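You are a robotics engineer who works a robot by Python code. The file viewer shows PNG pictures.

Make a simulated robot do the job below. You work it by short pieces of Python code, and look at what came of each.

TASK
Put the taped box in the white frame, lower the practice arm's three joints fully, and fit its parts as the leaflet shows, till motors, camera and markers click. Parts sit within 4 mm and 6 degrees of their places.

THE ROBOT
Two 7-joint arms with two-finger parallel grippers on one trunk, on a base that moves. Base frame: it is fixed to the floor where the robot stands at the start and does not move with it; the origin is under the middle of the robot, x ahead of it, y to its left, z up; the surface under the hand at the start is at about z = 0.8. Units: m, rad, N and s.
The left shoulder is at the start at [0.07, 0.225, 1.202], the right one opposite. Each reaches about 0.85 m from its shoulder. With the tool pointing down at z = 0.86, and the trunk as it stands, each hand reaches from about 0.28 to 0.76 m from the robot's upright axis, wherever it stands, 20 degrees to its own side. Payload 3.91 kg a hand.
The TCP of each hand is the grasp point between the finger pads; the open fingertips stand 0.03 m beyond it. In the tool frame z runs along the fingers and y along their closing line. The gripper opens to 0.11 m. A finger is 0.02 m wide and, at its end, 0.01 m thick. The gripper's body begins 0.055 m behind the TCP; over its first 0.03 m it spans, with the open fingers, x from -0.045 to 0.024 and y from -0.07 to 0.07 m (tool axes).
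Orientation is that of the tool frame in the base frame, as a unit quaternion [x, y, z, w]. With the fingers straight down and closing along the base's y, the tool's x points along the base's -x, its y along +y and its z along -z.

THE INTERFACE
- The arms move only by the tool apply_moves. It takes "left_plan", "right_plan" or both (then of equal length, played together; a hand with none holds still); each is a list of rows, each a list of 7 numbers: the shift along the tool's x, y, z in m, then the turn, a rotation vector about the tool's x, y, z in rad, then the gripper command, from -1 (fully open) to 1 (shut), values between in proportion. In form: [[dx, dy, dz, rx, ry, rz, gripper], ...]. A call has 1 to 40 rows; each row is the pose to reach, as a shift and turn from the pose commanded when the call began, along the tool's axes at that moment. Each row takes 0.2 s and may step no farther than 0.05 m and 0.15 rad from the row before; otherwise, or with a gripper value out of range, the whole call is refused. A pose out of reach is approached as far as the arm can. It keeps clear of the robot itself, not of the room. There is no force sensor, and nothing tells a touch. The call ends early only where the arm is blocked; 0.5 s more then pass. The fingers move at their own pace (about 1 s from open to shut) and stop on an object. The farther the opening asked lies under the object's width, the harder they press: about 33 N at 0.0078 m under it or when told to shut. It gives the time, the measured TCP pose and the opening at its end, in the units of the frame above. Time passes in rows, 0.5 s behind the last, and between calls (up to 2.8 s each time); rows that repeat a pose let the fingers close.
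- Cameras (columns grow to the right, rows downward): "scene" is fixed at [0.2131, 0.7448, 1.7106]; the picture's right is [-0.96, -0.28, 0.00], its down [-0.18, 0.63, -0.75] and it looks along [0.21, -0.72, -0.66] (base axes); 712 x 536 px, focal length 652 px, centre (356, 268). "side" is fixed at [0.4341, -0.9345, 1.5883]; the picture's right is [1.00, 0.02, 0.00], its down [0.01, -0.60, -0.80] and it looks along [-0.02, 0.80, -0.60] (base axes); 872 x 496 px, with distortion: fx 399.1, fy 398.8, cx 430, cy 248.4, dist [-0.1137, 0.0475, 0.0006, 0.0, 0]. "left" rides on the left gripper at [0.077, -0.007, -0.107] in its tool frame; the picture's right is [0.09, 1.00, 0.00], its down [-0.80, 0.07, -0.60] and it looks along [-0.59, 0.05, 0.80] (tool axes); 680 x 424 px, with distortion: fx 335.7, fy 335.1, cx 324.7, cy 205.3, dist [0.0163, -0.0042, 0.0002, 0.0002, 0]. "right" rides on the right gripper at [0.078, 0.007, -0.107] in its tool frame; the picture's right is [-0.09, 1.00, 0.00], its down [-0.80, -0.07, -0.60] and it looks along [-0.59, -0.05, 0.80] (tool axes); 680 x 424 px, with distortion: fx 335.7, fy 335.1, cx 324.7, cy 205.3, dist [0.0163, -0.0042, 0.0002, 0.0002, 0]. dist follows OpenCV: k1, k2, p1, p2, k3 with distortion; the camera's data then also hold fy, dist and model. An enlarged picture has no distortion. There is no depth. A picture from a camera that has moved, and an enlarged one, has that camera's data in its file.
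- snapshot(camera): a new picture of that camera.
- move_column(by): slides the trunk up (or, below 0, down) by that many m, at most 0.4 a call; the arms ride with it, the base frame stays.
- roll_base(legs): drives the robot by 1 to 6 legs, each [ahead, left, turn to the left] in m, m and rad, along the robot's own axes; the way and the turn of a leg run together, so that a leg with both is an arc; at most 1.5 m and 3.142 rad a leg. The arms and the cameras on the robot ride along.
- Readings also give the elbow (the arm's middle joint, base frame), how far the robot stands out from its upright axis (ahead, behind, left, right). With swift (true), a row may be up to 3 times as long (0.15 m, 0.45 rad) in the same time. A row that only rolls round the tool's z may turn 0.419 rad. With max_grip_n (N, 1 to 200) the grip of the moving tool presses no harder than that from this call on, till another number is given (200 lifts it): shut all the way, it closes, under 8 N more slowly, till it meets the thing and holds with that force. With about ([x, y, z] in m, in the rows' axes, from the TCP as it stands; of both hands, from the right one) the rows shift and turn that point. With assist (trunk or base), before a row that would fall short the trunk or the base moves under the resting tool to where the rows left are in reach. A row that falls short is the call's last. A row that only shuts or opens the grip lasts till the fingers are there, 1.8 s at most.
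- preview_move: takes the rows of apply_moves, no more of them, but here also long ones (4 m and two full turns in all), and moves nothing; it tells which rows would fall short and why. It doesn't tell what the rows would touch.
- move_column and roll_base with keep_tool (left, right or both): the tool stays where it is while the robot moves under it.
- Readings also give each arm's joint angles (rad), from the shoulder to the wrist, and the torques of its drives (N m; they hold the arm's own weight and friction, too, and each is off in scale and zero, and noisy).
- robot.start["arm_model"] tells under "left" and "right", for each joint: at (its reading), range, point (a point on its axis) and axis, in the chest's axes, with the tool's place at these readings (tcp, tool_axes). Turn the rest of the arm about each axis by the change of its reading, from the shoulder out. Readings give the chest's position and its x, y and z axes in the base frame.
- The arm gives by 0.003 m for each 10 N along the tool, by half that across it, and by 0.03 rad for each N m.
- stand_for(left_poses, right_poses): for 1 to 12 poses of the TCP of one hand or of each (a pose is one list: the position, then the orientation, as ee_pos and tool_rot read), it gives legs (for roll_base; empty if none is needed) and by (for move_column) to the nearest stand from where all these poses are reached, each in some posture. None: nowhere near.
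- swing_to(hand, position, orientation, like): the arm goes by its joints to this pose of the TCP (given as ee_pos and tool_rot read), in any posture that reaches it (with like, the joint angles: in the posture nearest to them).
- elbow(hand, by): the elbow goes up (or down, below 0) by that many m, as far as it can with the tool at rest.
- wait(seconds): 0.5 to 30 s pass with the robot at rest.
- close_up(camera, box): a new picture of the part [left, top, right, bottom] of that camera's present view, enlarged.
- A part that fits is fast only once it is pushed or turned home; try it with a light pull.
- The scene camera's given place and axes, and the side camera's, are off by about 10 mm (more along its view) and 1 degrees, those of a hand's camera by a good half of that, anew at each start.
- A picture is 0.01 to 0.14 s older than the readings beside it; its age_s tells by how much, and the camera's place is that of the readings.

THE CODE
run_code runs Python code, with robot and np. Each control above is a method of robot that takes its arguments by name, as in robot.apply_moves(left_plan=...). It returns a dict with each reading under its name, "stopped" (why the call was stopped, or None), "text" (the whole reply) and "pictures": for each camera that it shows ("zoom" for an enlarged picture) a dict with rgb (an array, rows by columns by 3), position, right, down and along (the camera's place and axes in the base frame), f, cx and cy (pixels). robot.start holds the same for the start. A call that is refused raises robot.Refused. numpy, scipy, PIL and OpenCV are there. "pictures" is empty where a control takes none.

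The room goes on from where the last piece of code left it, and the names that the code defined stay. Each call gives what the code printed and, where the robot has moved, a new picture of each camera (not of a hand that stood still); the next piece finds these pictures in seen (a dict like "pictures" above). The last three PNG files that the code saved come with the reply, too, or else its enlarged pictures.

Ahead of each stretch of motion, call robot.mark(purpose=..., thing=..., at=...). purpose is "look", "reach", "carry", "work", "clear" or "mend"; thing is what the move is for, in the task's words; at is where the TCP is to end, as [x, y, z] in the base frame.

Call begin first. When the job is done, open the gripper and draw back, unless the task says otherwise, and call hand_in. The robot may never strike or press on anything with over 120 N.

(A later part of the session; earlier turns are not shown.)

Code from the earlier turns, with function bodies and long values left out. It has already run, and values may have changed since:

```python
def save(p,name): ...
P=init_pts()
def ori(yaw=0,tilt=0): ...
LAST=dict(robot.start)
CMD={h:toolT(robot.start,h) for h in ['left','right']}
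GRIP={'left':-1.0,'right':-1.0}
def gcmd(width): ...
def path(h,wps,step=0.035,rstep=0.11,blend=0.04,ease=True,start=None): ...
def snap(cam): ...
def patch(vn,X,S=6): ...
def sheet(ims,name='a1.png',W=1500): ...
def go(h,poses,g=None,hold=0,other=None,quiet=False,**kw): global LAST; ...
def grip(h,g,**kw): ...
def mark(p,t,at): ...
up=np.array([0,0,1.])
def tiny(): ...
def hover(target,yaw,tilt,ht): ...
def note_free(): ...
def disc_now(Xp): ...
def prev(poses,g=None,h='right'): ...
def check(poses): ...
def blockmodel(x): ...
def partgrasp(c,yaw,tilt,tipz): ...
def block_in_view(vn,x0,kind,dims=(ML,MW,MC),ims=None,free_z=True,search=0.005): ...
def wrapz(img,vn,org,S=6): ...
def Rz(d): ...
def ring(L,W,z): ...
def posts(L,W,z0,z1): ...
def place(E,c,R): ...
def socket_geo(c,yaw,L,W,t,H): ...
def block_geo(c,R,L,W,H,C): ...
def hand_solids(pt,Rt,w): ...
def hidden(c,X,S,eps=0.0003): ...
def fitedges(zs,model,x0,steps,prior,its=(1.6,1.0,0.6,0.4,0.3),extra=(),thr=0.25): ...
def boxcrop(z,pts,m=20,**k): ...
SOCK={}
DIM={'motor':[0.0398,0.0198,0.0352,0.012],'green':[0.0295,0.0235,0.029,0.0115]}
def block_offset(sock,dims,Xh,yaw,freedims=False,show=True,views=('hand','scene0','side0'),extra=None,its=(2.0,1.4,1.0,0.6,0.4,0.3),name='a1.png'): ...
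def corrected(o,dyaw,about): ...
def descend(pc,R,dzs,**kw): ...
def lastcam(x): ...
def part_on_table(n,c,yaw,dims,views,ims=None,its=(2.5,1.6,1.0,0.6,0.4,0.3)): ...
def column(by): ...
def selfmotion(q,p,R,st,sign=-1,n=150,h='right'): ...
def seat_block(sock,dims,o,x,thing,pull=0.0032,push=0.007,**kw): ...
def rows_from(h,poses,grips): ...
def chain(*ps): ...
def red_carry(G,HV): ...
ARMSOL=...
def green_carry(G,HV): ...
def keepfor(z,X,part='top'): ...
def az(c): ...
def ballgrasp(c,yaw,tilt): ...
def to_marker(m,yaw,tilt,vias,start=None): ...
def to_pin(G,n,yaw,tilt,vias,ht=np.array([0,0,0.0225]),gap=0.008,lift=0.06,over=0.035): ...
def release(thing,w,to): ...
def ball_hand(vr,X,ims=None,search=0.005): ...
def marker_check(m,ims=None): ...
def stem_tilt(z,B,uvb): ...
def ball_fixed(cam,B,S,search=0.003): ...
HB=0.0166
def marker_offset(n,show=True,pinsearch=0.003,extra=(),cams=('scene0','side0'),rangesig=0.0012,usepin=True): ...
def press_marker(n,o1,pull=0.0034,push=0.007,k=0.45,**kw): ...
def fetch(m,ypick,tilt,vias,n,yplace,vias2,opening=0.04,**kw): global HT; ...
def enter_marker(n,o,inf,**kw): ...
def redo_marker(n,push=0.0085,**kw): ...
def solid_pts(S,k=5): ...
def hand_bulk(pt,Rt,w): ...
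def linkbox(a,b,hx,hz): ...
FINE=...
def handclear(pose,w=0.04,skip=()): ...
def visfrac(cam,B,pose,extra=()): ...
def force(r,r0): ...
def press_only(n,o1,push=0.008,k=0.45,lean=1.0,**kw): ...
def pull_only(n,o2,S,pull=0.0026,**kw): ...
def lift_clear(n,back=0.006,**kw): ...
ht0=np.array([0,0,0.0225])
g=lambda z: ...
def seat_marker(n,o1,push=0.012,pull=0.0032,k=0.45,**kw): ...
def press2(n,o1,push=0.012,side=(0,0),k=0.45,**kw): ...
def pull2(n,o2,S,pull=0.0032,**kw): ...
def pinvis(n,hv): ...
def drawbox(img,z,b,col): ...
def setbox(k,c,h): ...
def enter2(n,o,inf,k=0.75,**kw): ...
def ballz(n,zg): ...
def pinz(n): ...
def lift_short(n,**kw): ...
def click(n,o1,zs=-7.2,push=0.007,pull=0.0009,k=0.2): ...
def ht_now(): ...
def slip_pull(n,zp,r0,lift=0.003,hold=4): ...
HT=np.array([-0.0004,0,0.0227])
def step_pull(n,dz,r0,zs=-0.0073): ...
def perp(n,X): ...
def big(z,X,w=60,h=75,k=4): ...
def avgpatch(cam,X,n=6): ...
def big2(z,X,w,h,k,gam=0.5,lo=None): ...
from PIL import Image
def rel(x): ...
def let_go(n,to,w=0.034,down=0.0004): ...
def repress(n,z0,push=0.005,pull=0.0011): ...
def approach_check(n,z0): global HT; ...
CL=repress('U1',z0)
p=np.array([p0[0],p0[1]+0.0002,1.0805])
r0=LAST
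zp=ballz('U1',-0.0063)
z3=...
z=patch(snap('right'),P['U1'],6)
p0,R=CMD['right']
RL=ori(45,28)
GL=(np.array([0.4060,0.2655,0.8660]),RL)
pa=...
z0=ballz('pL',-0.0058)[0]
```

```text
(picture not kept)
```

```python
print([handclear(p,0.034,skip=('mkL','mkU2','upper','elb'))[0] for p in pa[:4]])
def repress2(n,z0,to,push=0.0055,pull=0.0005,drop=0.0014):
    r=grip('right',1,quiet=True); assert 0.018<r['right_grip_width']<0.023; r0=LAST; zg=ballz(n,z0/1000)
    p0,R=CMD['right']; p=p0-up*drop; mark('work','marker',p)
    descend(p,R,[0,push*.5,push],quiet=True); zp=ballz(n,(z0-1.3)/1000); F=force(LAST,r0)[0]; print('rest',z0,'gripped',zg,'pressed',zp,F)
    descend(p,R,[push*.4,push*.06,-pull],quiet=True); z3=ballz(n,zp[0]/1000); print('pulled',z3,force(LAST,r0)[0])
    if z3[0]>zp[0]+0.45: raise RuntimeError('rose')
    mark('clear','marker',to); go('right',[(p-0.0004*up,R)],gcmd(0.034),hold=3,quiet=True); print(LAST['right_grip_width'],'after',ballz(n,zp[0]/1000))
    z=patch(snap('right'),P[n],6); save(np.clip(255*(z['rgb']/255.)**0.5,0,255).astype(np.uint8),'a2.png')
KW=dict(extra=[v for k,v in FINE.items() if not k.startswith('mk')])
mark('mend','marker',GL[0]); go('right',pa); approach_check('pL',z0)
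z=patch(snap('right'),P['pL'],6); save(np.clip(255*(z['rgb']/255.)**0.5,0,255).astype(np.uint8),'a1.png')
repress2('pL',z0,GL[0]-RL[:,2]*0.03)
```

```text
[0.004, 0.014, 0.015, 0.038]
right t 351.2 pos [0.4063 0.2649 0.8656] err mm [ 0.3 -0.6 -0.4] rot [-2.1 -0.   3.2] w 0.0345 q [ 0.81  0.46 -1.69  1.4  -0.38 -0.79  1.82] elb [ 0.4  -0.08  1.24]
tmp seen off map by [-0.4 -0.1  0.2] inl 0.93 in tool [-0.001  -0.0007  0.0223]
rest -5.79 gripped (np.float64(-5.54), 0.8) pressed (np.float64(-7.06), 0.83) [ -0.4   3.1 -13.9]
pulled (np.float64(-7.09), 0.88) [-1.3 -2.5  0.2]
0.0339 after (np.float64(-7.03), 0.91)
at 355 s; pictures: scene, right, side, a1.png, a2.png
```

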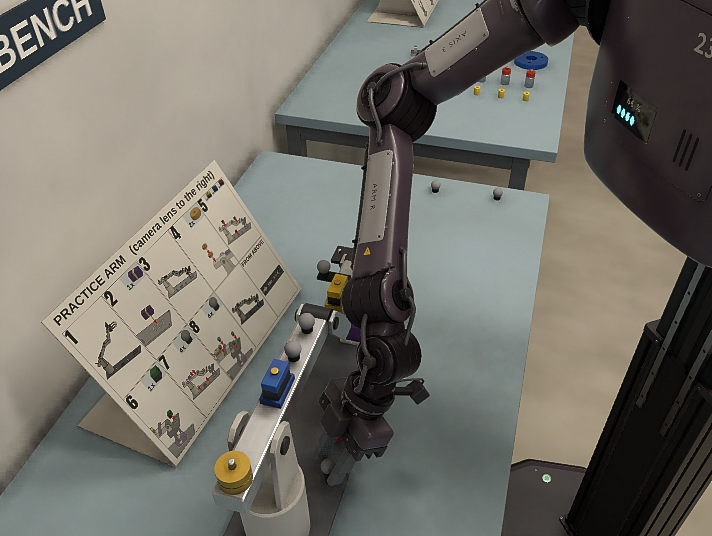

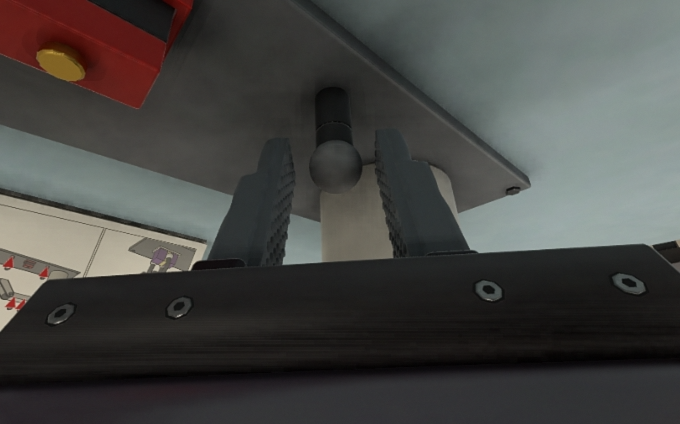

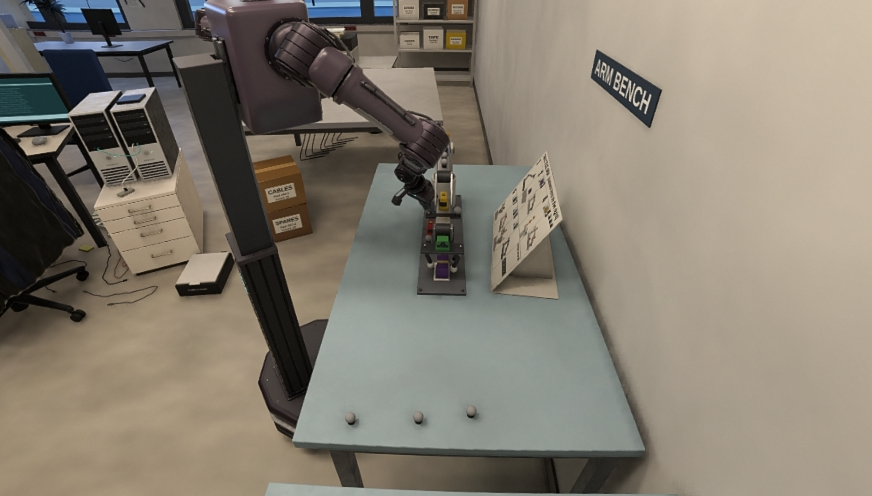

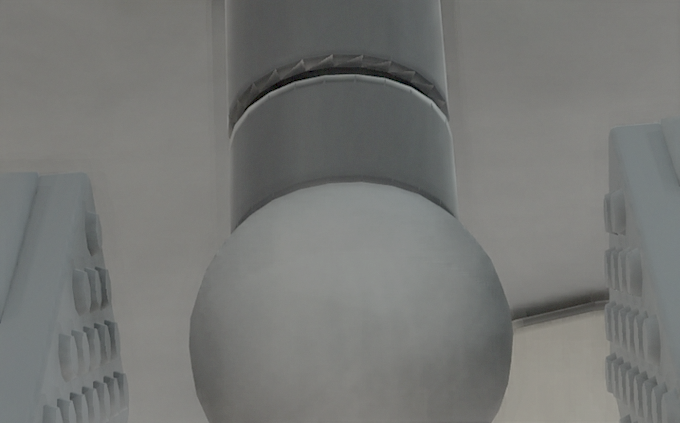

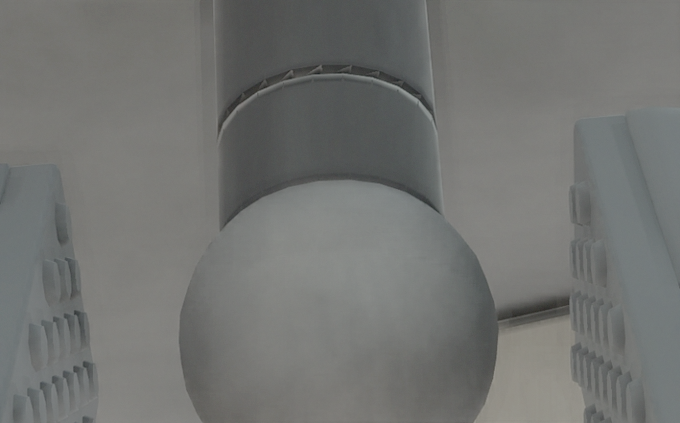

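```python
p0,R=CMD['right']; RR=ori(10,33); GR=(np.array([0.3982,0.0906,0.8640]),RR)
pa=path('right',[(p0-R[:,2]*0.028+[-0.004,-0.003,0.0],R),(np.array([0.345,0.195,0.90]),ori(34,30)),(np.array([0.345,0.10,0.895]),ori(13,33)),(GR[0]-RR[:,2]*0.026+[-0.006,0,0],RR),GR],step=0.035,rstep=0.12,blend=0.016)
print([handclear(p,0.034,skip=('mkR','mkL')) for p in pa]); check(pa); prev(pa)
assert min(handclear(p,0.034,skip=('mkR','mkL'))[0] for p in pa)>0.01
z0=-6.18
mark('mend','marker',GR[0]); go('right',pa); approach_check('pR',z0)
z=patch(snap('right'),P['pR'],6); save(np.clip(255*(z['rgb']/255.)**0.5,0,255).astype(np.uint8),'a1.png')
repress2('pR',z0,GR[0]-RR[:,2]*0.03)
```

```text
[(0.026, 'red'), (0.014, 'red'), (0.028, 'red'), (0.036, 'red'), (0.042, 'red'), (0.049, 'red'), (0.044, 'red'), (0.028, 'elb'), (0.021, 'elb')]
min margin 0.65 max err 0.0000 min clear 0.010 elbow [ 0.58  0.79 -1.72  1.72  0.08 -1.16  1.99]
right t 357.1 pos [0.3996 0.0916 0.8651] err mm [1.4 1.  1.1] rot [ 0.2 -0.2  1. ] w 0.0339 q [ 0.69  0.78 -1.84  1.74 -0.02 -1.17  2.16] elb [ 0.41 -0.19  1.25]
tmp seen off map by [0.4 1.1 0.7] inl 0.81 in tool [-0.001   0.0003  0.0216]
rest -6.18 gripped (np.float64(-6.4), 1.0) pressed (np.float64(-7.06), 1.0) [ -1.7  -0.2 -14.2]
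pulled (np.float64(-7.08), 1.0) [-2.4 -1.  -0.2]
0.0346 after (np.float64(-7.09), 1.0)
at 361 s; pictures: scene, right, side, a1.png, a2.png
```

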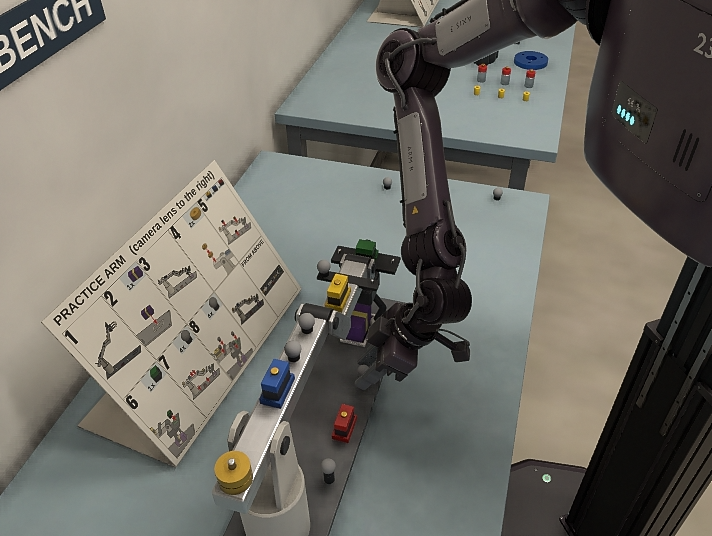

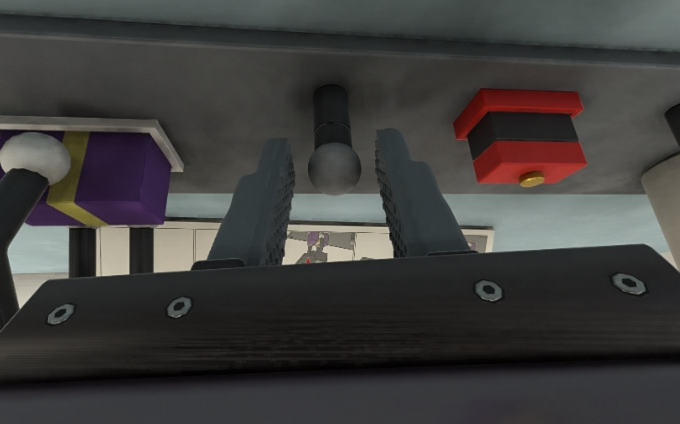

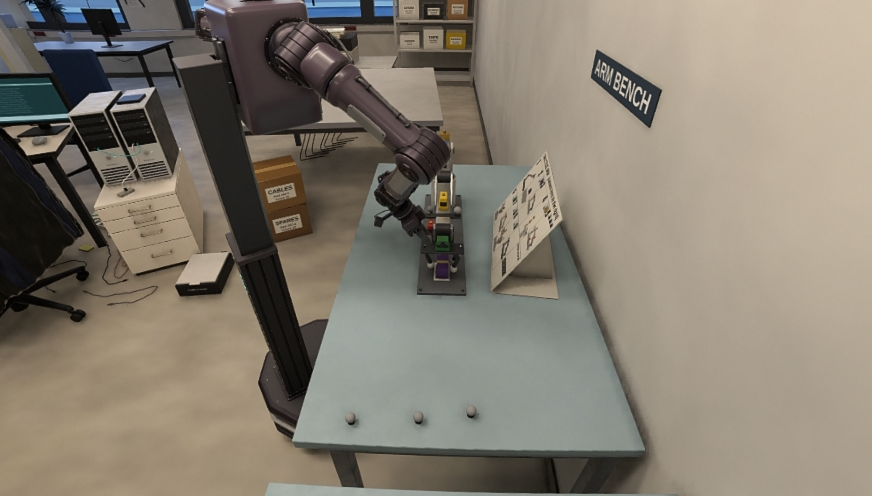

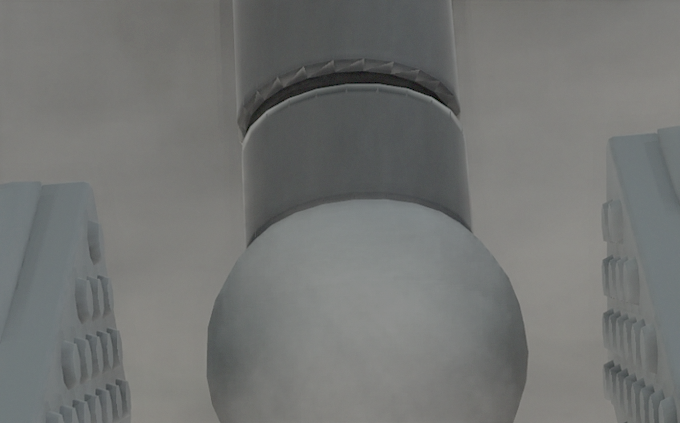

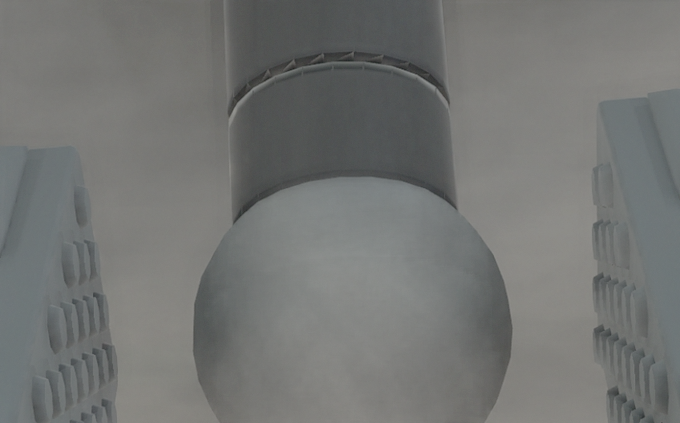

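```python
for n in('U1','U2','pL','cbF'): print(n,ballz(n,-0.007))
mk_=[FINE[k] for k in('mkU1','mkU2','mkR','mkcbF')]
for sock,dm,views in(('blue','motor',('scene0','side0')),('yellow','motor',('scene0','side0')),('red','motor',('hand','scene0')),('green','green',('scene0','side0'))):
    sk=SOCK[sock]; dims=DIM[dm]; print(sock)
    o_,x_=block_offset(sock,dims,sk[:3]+up*(dims[2]-0.0088),sk[3],views=views,name='b_%s.png'%sock,extra=list(ARMSOL)+mk_); print('   ',*rel(x_))
sheet([np.array(Image.open('b_%s.png'%s).convert('RGB')) for s in('blue','yellow','red','green')],W=1300); tiny(); tiny()
sheet([np.array(Image.open('b_%s.png'%s).convert('RGB')) for s in('blue','yellow','red','green')],W=1300)
```

```text
U1 (np.float64(-6.77), 0.93)
U2 (np.float64(-6.76), 0.97)
pL (np.float64(-7.03), 0.88)
cbF (np.float64(-7.15), 1.0)
blue
bottom - socket top mm [ 0.06  0.62 -8.94] dyaw 0.29 tilt 1.39 -0.13 dims [0.0398 0.0198 0.0348 0.011 ] cam [0. 0. 0.] ['352/424', '66/433'] above seat 0.59
    blue [-0.01 -0.23 -8.95] at y=0: [-0.14  0.   -8.64] h 0.0348 [89.32  1.39 -0.13]
yellow
bottom - socket top mm [-0.37 -0.1  -8.93] dyaw -0.28 tilt 0.34 0.56 dims [0.0398 0.0198 0.0348 0.011 ] cam [0. 0. 0.] ['70/80', '411/467'] above seat 1.07
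    yellow [-0.03 -0.31 -8.93] at y=0: [-0.13  0.   -8.61] h 0.0348 [88.84  0.34  0.56]
red
bottom - socket top mm [ 0.09  0.5  -8.37] dyaw 0.44 tilt 0.55 -0.42 dims [0.0398 0.0198 0.0348 0.011 ] cam [ 1.6  1.2 -1. ] ['300/420', '397/431'] above seat 0.85
    red [-0.16  0.17 -8.37] at y=0: [-0.1   0.   -8.63] h 0.0348 [89.51  0.55 -0.42]
green
bottom - socket top mm [-0.32  0.2  -9.18] dyaw 0.71 tilt -0.56 0.18 dims [0.0293 0.0234 0.0292 0.0115] cam [0. 0. 0.] ['169/183', '390/474'] above seat 0.60
    green [-0.22  0.49 -9.18] at y=0: [-0.09  0.   -9.61] h 0.0292 [-0.2  -0.56  0.18]
at 361 s; pictures: b_green.png, t.png, a1.png
```

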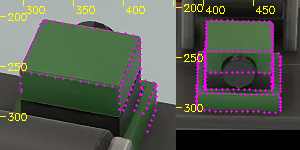

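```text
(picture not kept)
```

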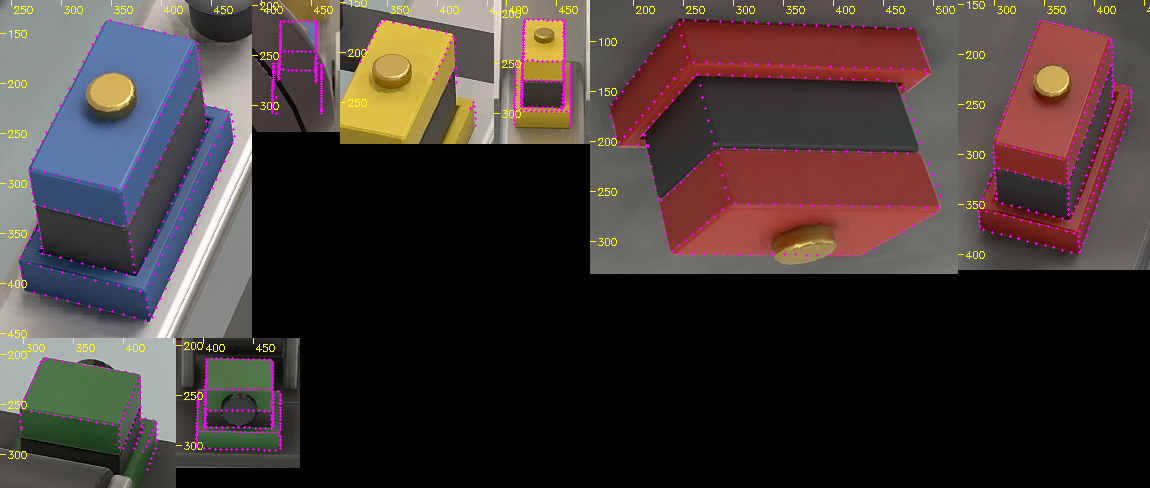

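```python
import linecache,re
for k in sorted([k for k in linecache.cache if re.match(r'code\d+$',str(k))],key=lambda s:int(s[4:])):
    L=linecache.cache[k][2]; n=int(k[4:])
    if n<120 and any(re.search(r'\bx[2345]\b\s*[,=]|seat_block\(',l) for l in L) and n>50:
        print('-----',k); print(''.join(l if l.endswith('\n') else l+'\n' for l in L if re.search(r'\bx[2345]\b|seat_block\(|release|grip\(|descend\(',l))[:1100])
tiny()
```

```text
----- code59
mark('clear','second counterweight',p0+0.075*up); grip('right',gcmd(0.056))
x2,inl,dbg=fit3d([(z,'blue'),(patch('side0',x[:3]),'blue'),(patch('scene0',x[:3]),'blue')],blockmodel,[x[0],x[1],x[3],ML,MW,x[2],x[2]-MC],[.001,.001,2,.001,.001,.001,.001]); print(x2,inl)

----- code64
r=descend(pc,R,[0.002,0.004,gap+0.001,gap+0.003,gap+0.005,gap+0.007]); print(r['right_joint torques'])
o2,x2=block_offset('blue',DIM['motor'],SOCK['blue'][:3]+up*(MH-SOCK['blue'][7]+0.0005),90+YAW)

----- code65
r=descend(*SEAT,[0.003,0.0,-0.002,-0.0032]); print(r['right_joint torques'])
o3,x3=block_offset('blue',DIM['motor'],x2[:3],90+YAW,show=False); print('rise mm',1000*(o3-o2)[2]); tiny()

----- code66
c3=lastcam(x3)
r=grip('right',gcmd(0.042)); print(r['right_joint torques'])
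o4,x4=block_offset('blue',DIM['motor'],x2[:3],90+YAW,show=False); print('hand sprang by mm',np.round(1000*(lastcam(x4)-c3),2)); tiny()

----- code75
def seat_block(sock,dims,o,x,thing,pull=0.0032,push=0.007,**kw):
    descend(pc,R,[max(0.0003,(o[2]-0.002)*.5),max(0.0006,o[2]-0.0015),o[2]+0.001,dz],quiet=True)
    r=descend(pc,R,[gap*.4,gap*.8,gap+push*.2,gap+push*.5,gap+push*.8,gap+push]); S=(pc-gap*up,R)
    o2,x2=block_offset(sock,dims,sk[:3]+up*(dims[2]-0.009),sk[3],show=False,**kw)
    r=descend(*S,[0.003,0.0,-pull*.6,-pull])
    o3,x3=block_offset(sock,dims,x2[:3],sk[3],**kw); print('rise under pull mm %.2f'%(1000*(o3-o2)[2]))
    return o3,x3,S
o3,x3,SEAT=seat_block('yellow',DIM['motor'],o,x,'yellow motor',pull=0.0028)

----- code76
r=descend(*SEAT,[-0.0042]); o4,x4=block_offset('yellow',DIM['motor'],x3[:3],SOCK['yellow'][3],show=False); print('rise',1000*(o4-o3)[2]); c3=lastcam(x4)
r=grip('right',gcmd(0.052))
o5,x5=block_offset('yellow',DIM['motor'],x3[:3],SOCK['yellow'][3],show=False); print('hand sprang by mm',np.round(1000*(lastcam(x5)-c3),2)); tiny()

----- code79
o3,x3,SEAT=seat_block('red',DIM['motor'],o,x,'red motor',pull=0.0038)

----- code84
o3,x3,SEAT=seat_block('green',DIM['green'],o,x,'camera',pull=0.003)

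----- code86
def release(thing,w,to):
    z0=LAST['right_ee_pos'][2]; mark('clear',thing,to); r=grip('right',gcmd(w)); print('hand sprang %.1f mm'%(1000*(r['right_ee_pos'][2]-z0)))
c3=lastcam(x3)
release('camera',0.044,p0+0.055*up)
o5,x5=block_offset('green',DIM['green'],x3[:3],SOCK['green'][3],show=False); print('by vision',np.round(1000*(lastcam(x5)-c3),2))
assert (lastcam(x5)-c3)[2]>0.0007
at 361 s; pictures: t.png
```

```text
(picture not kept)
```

```python
p0,R=CMD['right']; tilt=18
for m,ypick,yplace in [('mA',30,68),('mA',45,68),('mB',30,68),('mB',45,68),('mC',40,68)]:
    vias=[(p0-R[:,2]*0.03+[-0.006,0,0.0],R),(np.array([0.325,0.045,0.90]),ori(12,31)),(np.array([0.32,-0.2,0.90]),ori((12+ypick)/2,24))]
    G,pa=to_marker(m,ypick,tilt,vias)
    v2=[(np.array([0.375,-0.16,1.025]),ori((2*yplace+ypick)/3,tilt))]
    HV,pb=to_pin(G,'cbN',yplace,tilt,v2,gap=0.009,lift=0.05,over=0.03)
    t=chain(pa,pb)
    print(m,ypick,yplace,len(pa),len(pb),t[:160].replace('\n',' '),min(handclear(p,0.04,skip=('mkR',)) for p in pa),min(handclear(p,0.02) for p in pb)); check(pa+pb)
tiny()
```

```text
mA 30 68 19 18 every row is in reach (0.033, 'elb') (0.021, 'bar')
min margin 0.12 max err 0.0000 min clear 0.029 hand [ 0.1   1.42 -0.66  2.25 -0.86 -0.46  1.5 ]
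mA 45 68 19 18 every row is in reach (0.033, 'elb') (0.021, 'bar')
min margin 0.13 max err 0.0000 min clear 0.029 hand [ 0.1   1.42 -0.66  2.25 -0.86 -0.46  1.5 ]
mB 30 68 19 17 every row is in reach (0.033, 'elb') (0.021, 'bar')
min margin 0.12 max err 0.0000 min clear 0.029 hand [ 0.18  1.43 -0.75  2.25 -0.85 -0.46  1.5 ]
mB 45 68 19 17 every row is in reach (0.033, 'elb') (0.021, 'bar')
min margin 0.13 max err 0.0000 min clear 0.029 hand [ 0.19  1.43 -0.76  2.25 -0.85 -0.46  1.51]
mC 40 68 20 18 every row is in reach (0.033, 'elb') (0.021, 'bar')
min margin 0.13 max err 0.0000 min clear 0.028 hand [ 0.2   1.43 -0.77  2.25 -0.85 -0.46  1.51]
at 361 s; pictures: scene, side, t.png
```

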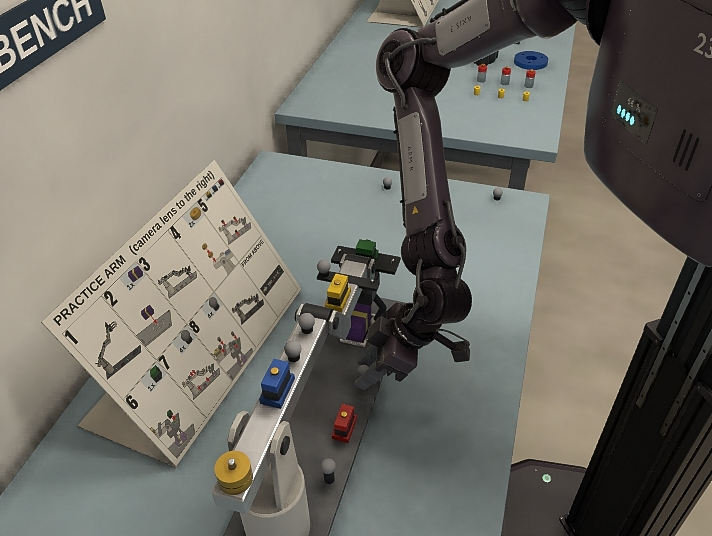

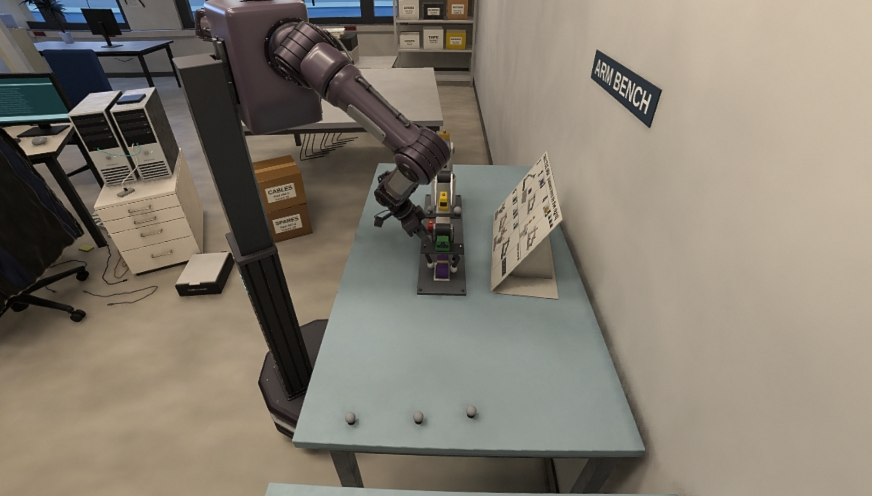

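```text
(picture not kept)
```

```python
def fetch2(m,ypick,tilt,vias,n,yplace,vias2,keep=2,**kw):
    global HT
    G,pa=to_marker(m,ypick,tilt,vias); HV,pb=to_pin(G,n,yplace,tilt,vias2,gap=0.009,**kw)
    prev(pa); t=chain(pa,pb)
    if 'every' not in t: print(t); raise RuntimeError('reach')
    mark('reach','marker',G[0]); go('right',pa,[GRIP['right']]*keep+[gcmd(0.04)]*(len(pa)-keep)); note_free()
    HT=marker_check(m)
    if abs(HT[1])>0.0016:
        p0,R=CMD['right']; go('right',[(p0+R[:,1]*HT[1],R)],quiet=True); HT=marker_check(m)
    HT[1]=0
    r=grip('right',1,quiet=True); assert 0.018<r['right_grip_width']<0.023,r['right_grip_width']
    HV,pb=to_pin(CMD['right'],n,yplace,tilt,vias2,HT,gap=0.009,**kw); prev(pb)
    mark('carry','marker',HV[0]-0.015*up); go('right',pb); note_free()
tilt=18; ypick=40; yplace=68
vias=[(p0-R[:,2]*0.03+[-0.006,0,0.0],R),(np.array([0.325,0.045,0.90]),ori(12,31)),(np.array([0.30,-0.2,0.90]),ori(26,24))]
v2=[(np.array([0.37,-0.16,1.025]),ori(59,tilt))]
fetch2('mA',ypick,tilt,vias,'cbN',yplace,v2,lift=0.05,over=0.03)
KW=dict(extra=[v for k,v in FINE.items() if k not in('bar','plate')])
o,inf=marker_offset('cbN',**KW)
```

```text
right t 365.3 pos [ 0.2535 -0.5079  0.8387] err mm [-0.2  1.   2. ] rot [ 0.7 -4.  -1.8] w 0.0396 q [-0.44  1.02 -2.05  0.62  1.12 -0.01  2.  ] elb [ 0.25 -0.35  1.28]
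mA seen off map by [-0.7 -0.7 -0.2] inl 0.99 in tool [ 0.     -0.0002  0.0248]
right t 370.8 pos [0.4126 0.0176 1.0343] err mm [ 1.9  1.6 -1. ] rot [-2.  -2.  -1.1] w 0.0195 q [ 0.29  1.45 -0.88  2.27 -0.82 -0.47  1.52] elb [ 0.37 -0.33  1.39]
cbN stem foot - pin top [1.29 1.32 7.84] sd [0.13 0.24 0.27] res hl -0.0 hv -0.0 hr 0.1 sc0 0.1 sc1 -0.0 si0 -0.1 si1 0.2 | ball 0.78 stem 0.52 0.24 (0.62) pin 0.96 sc 0.96/0.39 si 0.85/0.38
at 371 s; pictures: scene, right, side, a1.png
```

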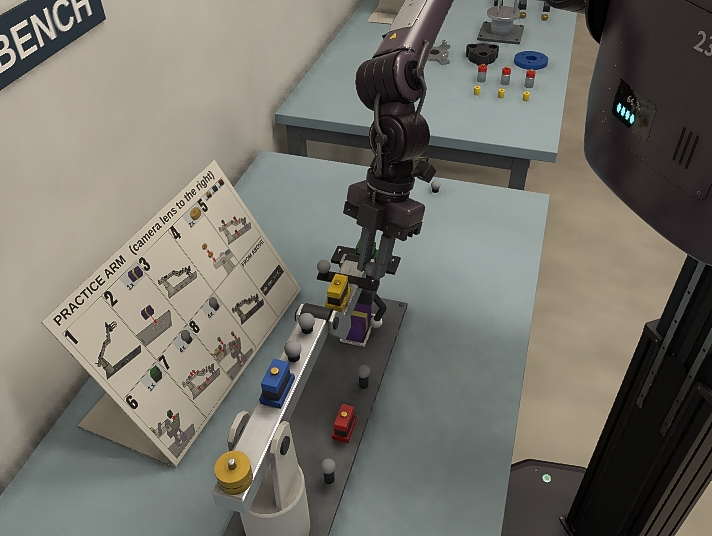

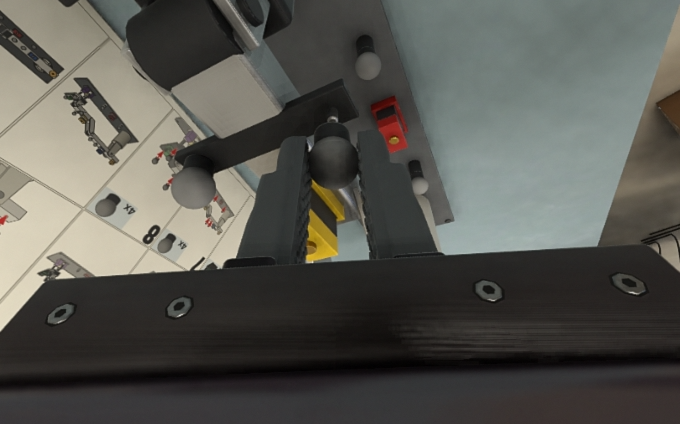

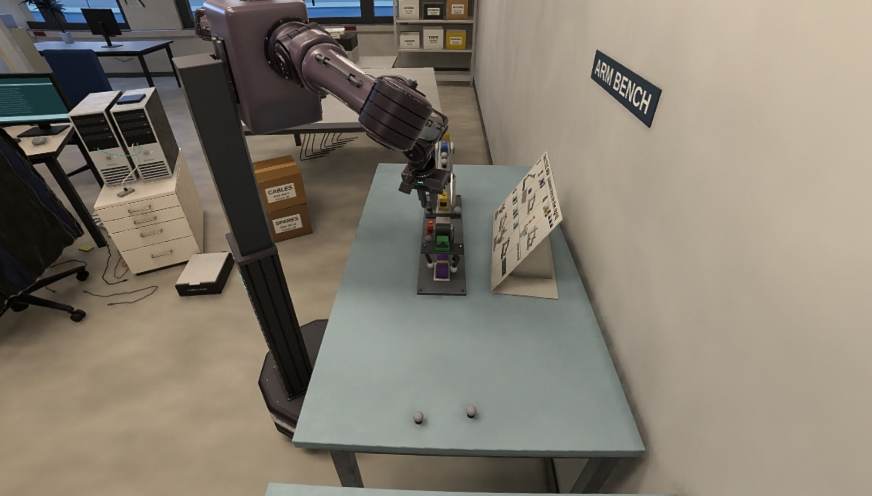

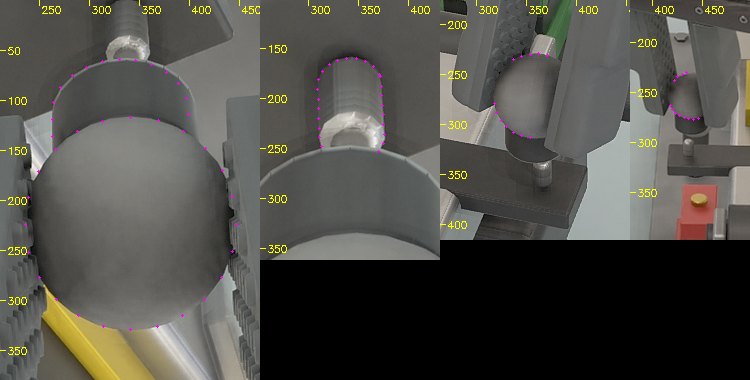

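```python
def home(n,o1,to,zs=-7.2,push=0.006,pull=0.0006,w=0.032):
    zb=ballz(n,o1[2]); p0,R=CMD['right']; r0=LAST; gap=((zb[0]+1000*o1[2])/2-zs)/1000; p=p0-np.array([o1[0],o1[1],0])*0.2-gap*up
    mark('work','marker',p)
    descend(p,R,[-gap*.4,0,push*.5,push],quiet=True); F=force(LAST,r0)[0]; zp=ballz(n,zs/1000); print('entered',zb,'pressed',zp,F)
    if F[2]>-8 or zp[0]>zs+0.9: raise RuntimeError('not home')
    descend(p,R,[push*.4,push*.06,-pull],quiet=True); z3=ballz(n,zp[0]/1000); print('pulled',z3,force(LAST,r0)[0])
    if z3[0]>zp[0]+0.45: raise RuntimeError('rose')
    mark('clear','marker',to); go('right',[(p-0.0004*up,R)],gcmd(w),hold=3,quiet=True); print(LAST['right_grip_width'],'after',ballz(n,zp[0]/1000))
    z=patch(snap('right'),P[n],6); save(np.clip(255*(z['rgb']/255.)**0.5,0,255).astype(np.uint8),'a2.png')
o1=enter2('cbN',o,inf,k=0.72,**KW); home('cbN',o1,CMD['right'][0]+0.05*up)
```

```text
right t 372.2 pos [0.4104 0.0167 1.0242] err mm [0.5 1.6 0.3] rot [-0.3 -0.9 -0.8] w 0.0195 q [ 0.28  1.44 -0.9   2.25 -0.79 -0.48  1.48] elb [ 0.37 -0.33  1.38]
cbN stem foot - pin top [-0.54  0.49 -1.92] sd [0.31 0.41 0.36] res hl 0.2 hv 0.5 hr -0.2 sc0 -0.0 sc1 0.0 si0 -0.0 si1 -0.1 | ball 0.79 stem -0.03 0.44 (0.62) sc 0.94/0.40 si 0.89/0.37
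entered (np.float64(-2.43), 0.91) pressed (np.float64(-7.5), 0.98) [ -0.1   3.4 -19.3]
pulled (np.float64(-7.51), 0.96) [-1.9 -1.8  4.1]
0.0318 after (np.float64(-7.38), 0.95)
at 376 s; pictures: scene, right, side, a1.png, a2.png
```

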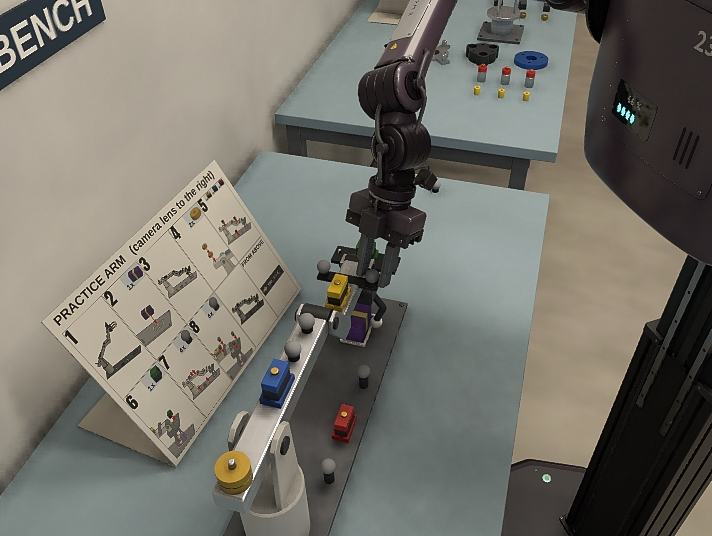

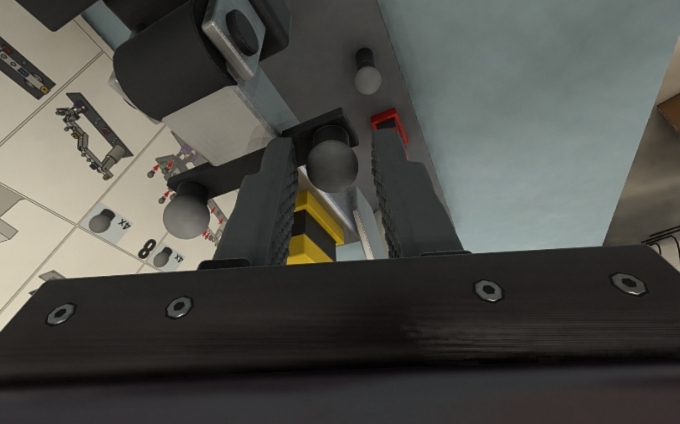

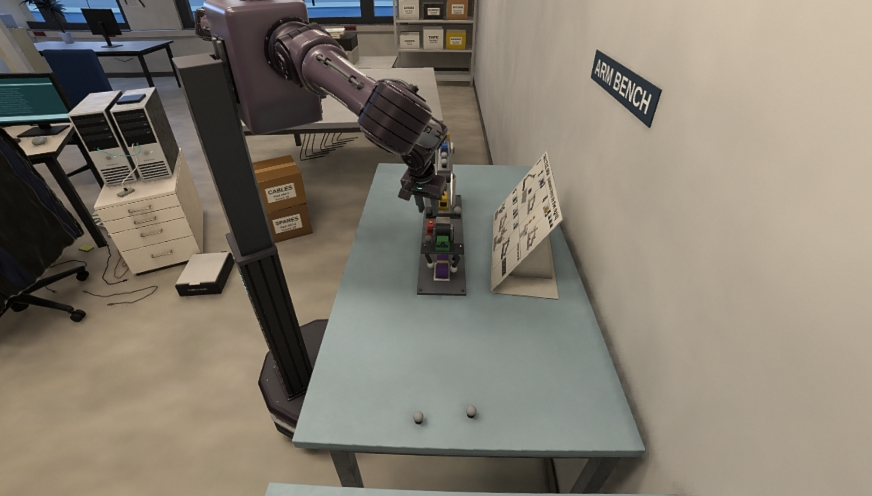

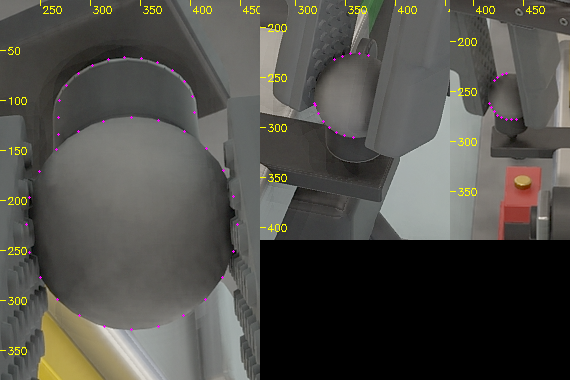

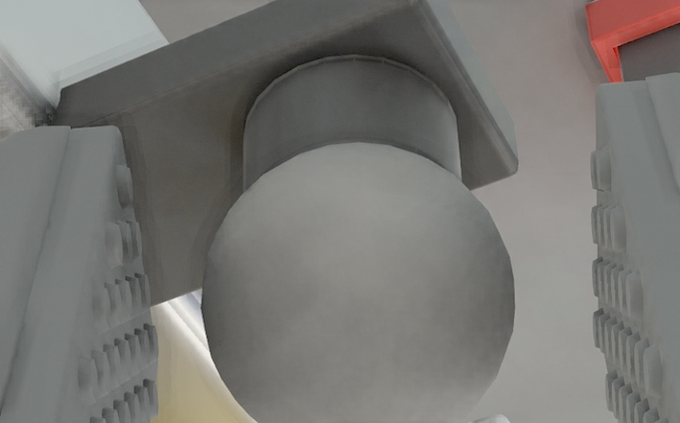

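```python
FINE['mkcbN']=(P['cbN']+0.008*up,np.array([0.011,0.011,0.014]),np.eye(3))
p0,R=CMD['right']; tilt=18
for n in('ppF','ppN'):
  for yaw in(-35,-25,-15,15,22,30):
    seat=hover(P[n]+up*(HB-0.008),yaw,tilt,ht0); hv=hover(P[n]+up*(HB+0.009),yaw,tilt,ht0); B=P[n]+up*(HB+0.009); Bs=P[n]+up*(HB-0.007); ex=[v for k,v in FINE.items() if k not in('bar','plate')]
    print(n,yaw,handclear(seat,0.030,('plate',)),handclear(seat,0.020,('plate',)),'sc',*visfrac('scene0',B,hv,ex),'seat',*visfrac('scene0',Bs,seat,ex),'sd',*visfrac('side0',B,hv,ex),'pin',pinvis(n,hv))
for m,ypick,yplace in [('mC',-25,-30),('mC',0,-30),('mC',25,25)]:
    vias=[(p0+[-0.003,-0.008,0.045],R),(np.array([0.42,-0.14,1.05]),ori((68*2+ypick)/3,tilt))]
    G,pa=to_marker(m,ypick,tilt,vias)
    v2=[(np.array([0.505,-0.2,0.99]),ori(yplace,tilt))]
    HV,pb=to_pin(G,'ppF',yplace,tilt,v2,gap=0.009,lift=0.05,over=0.028)
    t=chain(pa,pb)
    print(m,ypick,yplace,len(pa),len(pb),t[:160].replace('\n',' '),min(handclear(p,0.04,skip=('mkcbN','bar')) for p in pa),min(handclear(p,0.02) for p in pb)); check(pa+pb)
tiny()
```

```text
ppF -35 (0.005, 'grn') (0.005, 'grn') sc 0.27 0.27 seat 0.26 0.26 sd 0.39 0.48 pin 3
ppF -25 (0.009, 'grn') (0.009, 'grn') sc 0.28 0.37 seat 0.27 0.36 sd 0.31 0.43 pin 3
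ppF -15 (0.009, 'wrist') (0.009, 'wrist') sc 0.2 0.29 seat 0.18 0.27 sd 0.24 0.37 pin 3
ppF 15 (0.004, 'wrist') (0.009, 'palm') sc 0.11 0.19 seat 0.13 0.23 sd 0.0 0.0 pin 3
ppF 22 (0.005, 'wrist') (0.009, 'grn') sc 0.19 0.3 seat 0.21 0.33 sd 0.13 0.21 pin 3
ppF 30 (0.005, 'wrist') (0.007, 'grn') sc 0.26 0.38 seat 0.28 0.4 sd 0.23 0.34 pin 3
ppN -35 (0.003, 'grns') (0.006, 'grns') sc 0.26 0.3 seat 0.26 0.3 sd 0.43 0.49 pin 3
ppN -25 (0.004, 'wrist') (0.008, 'grns') sc 0.23 0.34 seat 0.22 0.32 sd 0.37 0.47 pin 3
ppN -15 (0.004, 'wrist') (0.008, 'wrist') sc 0.09 0.14 seat 0.0 0.0 sd 0.29 0.41 pin 3
ppN 15 (0.01, 'grns') (0.01, 'grns') sc 0.19 0.3 seat 0.21 0.33 sd 0.0 0.0 pin 3
ppN 22 (0.007, 'grns') (0.008, 'grns') sc 0.26 0.38 seat 0.26 0.38 sd 0.0 0.0 pin 3
ppN 30 (0.004, 'grns') (0.006, 'grns') sc 0.31 0.43 seat 0.32 0.43 sd 0.16 0.24 pin 3
mC -25 -30 18 14 every row is in reach (0.031, 'yel') (0.011, 'grn')
min margin 0.00 max err 0.0754 min clear 0.053 fore [ 0.19  1.22 -0.65  1.95 -1.29 -0.8   3.  ]
mC 0 -30 17 14 every row is in reach (0.031, 'yel') (0.011, 'grn')
min margin 0.00 max err 0.0758 min clear 0.053 fore [ 0.2   1.22 -0.66  1.95 -1.29 -0.8   3.  ]
mC 25 25 17 14 every row is in reach (0.031, 'yel') (0.011, 'wrist')
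min margin 0.15 max err 0.0000 min clear 0.055 fore [ 0.37  1.57 -1.11  2.05 -0.59 -0.47  2.  ]
at 376 s; pictures: scene, side, t.png
```

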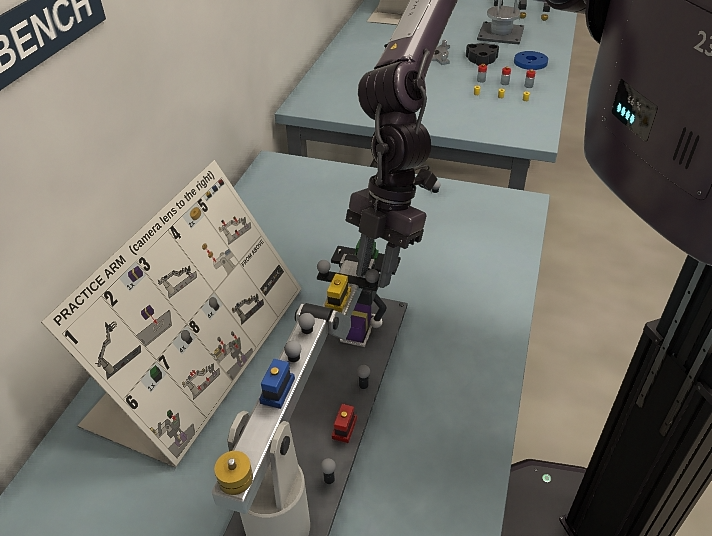

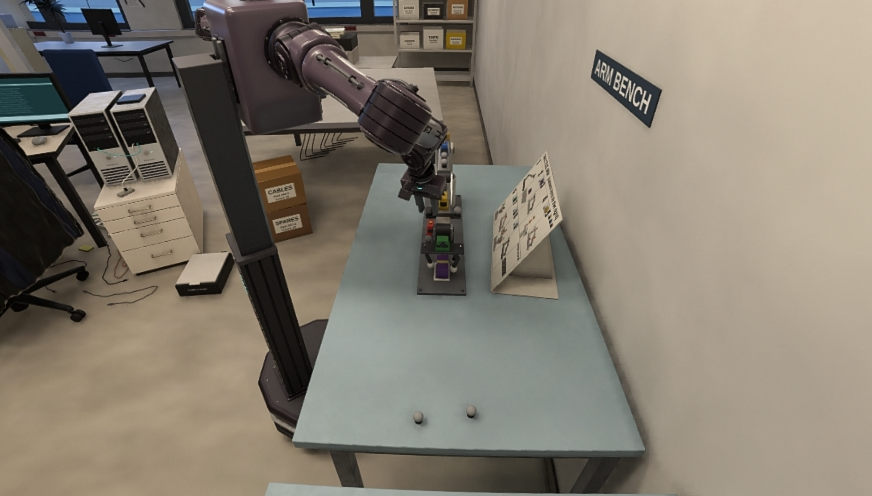

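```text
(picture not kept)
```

```python
ypick=29; yplace=29
vias=[(p0+[-0.003,-0.008,0.045],R),(np.array([0.42,-0.14,1.05]),ori(55,tilt))]
v2=[(np.array([0.507,-0.19,0.995]),ori(yplace,tilt))]
fetch2('mC',ypick,tilt,vias,'ppF',yplace,v2,lift=0.05,over=0.028)
KW=dict(extra=[v for k,v in FINE.items() if k not in('bar','plate')])
o,inf=marker_offset('ppF',**KW)
```

```text
right t 379.5 pos [ 0.5049 -0.4869  0.8371] err mm [-0.4 -0.4  0.4] rot [-1.2  2.6  1.5] w 0.0395 q [-0.09  1.11 -1.64  0.43  0.55  0.55  2.04] elb [ 0.31 -0.33  1.28]
mC seen off map by [-0.5  0.6 -0.8] inl 0.98 in tool [-0.0015 -0.0013  0.023 ]
right t 384.6 pos [ 0.4924 -0.0817  0.9918] err mm [ 0.   0.8 -1.5] rot [-2.9  2.5 -1.2] w 0.0196 q [ 0.47  1.59 -1.23  2.08 -0.56 -0.45  1.93] elb [ 0.36 -0.34  1.42]
ppF stem foot - pin top [-2.14  0.74  7.64] sd [0.26 0.15 0.41] res hl -0.0 hv 0.0 hr 0.4 sc0 0.1 sc1 0.0 | ball 0.76 stem 0.37 0.29 (0.62) pin 0.98 sc 1.00/0.30 si hidden
at 385 s; pictures: scene, right, side, a1.png
```

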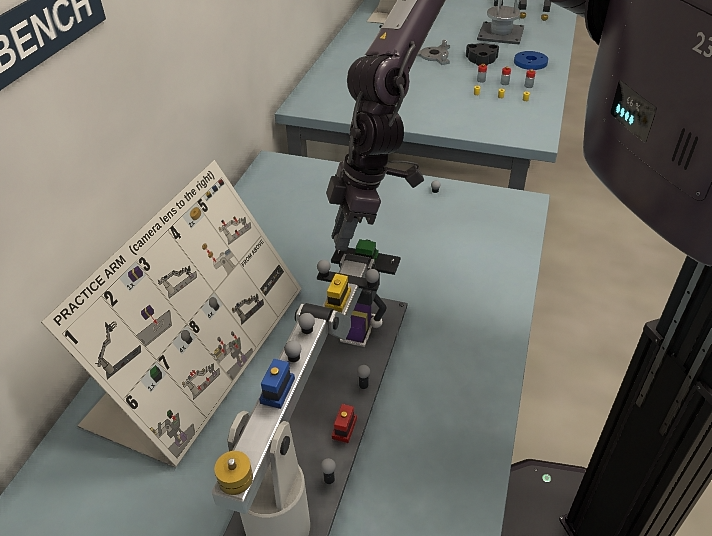

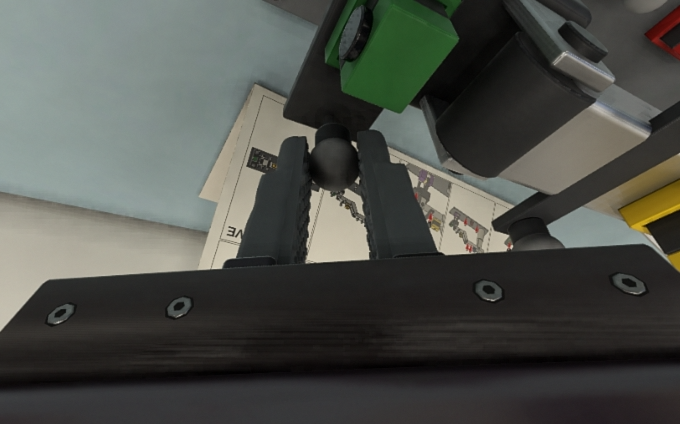

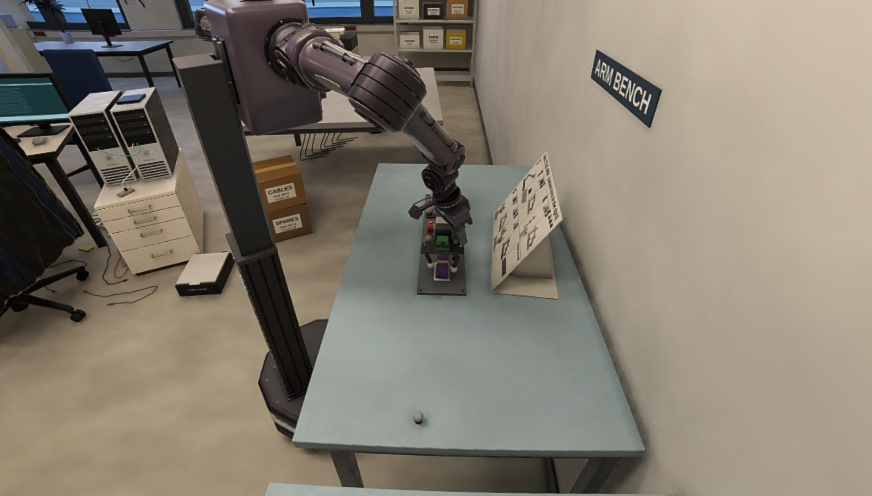

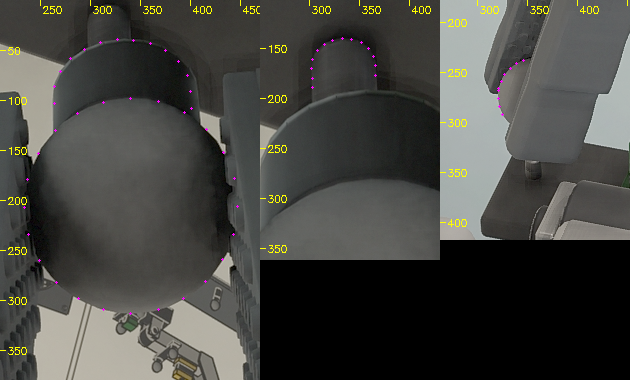

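```python
p0,R=CMD['right']; pc=p0-np.array([o[0]-0.0001,o[1]+0.0002,0])*0.8; dz=0.0018
go('right',[(p0+(pc-p0)*s-up*dz*t,R) for s,t in [(.6,.35),(1,.7),(1,1)]],quiet=True); o,inf=marker_offset('ppF',**KW)
o[:2]+=[-0.0001,0.0002]; assert np.abs(o[:2]).max()<0.0015
o1=enter2('ppF',o,inf,k=0.72,**KW); home('ppF',o1,CMD['right'][0]+0.05*up,w=0.030)
```

```text
ppF stem foot - pin top [-0.59 -0.36  7.14] sd [0.27 0.16 0.43] res hl -0.0 hv 0.0 hr -0.3 sc0 -0.0 sc1 0.0 | ball 0.78 stem 0.40 0.24 (0.64) pin 1.00 sc 1.00/0.28 si hidden
right t 386.7 pos [ 0.4943 -0.0824  0.9812] err mm [-0.4  0.7  0.4] rot [-5.6  3.7  0.5] w 0.0196 q [ 0.46  1.57 -1.24  2.04 -0.54 -0.45  1.91] elb [ 0.36 -0.34  1.42]
ppF stem foot - pin top [ 0.03 -0.7  -3.42] sd [0.41 0.92 0.84] res hl 0.0 hv -0.0 hr -0.0 sc0 -0.0 sc1 -0.0 | ball 0.82 stem 0.17 0.36 (0.71) sc 1.00/0.28 si hidden
entered (np.float64(-2.85), 1.0) pressed (np.float64(-7.44), 1.0) [  0.3   1.5 -13.9]
pulled (np.float64(-7.38), 1.0) [-1.9 -3.   9.6]
0.0298 after (np.float64(-7.32), 0.97)
at 390 s; pictures: scene, right, side, a1.png, a2.png
```

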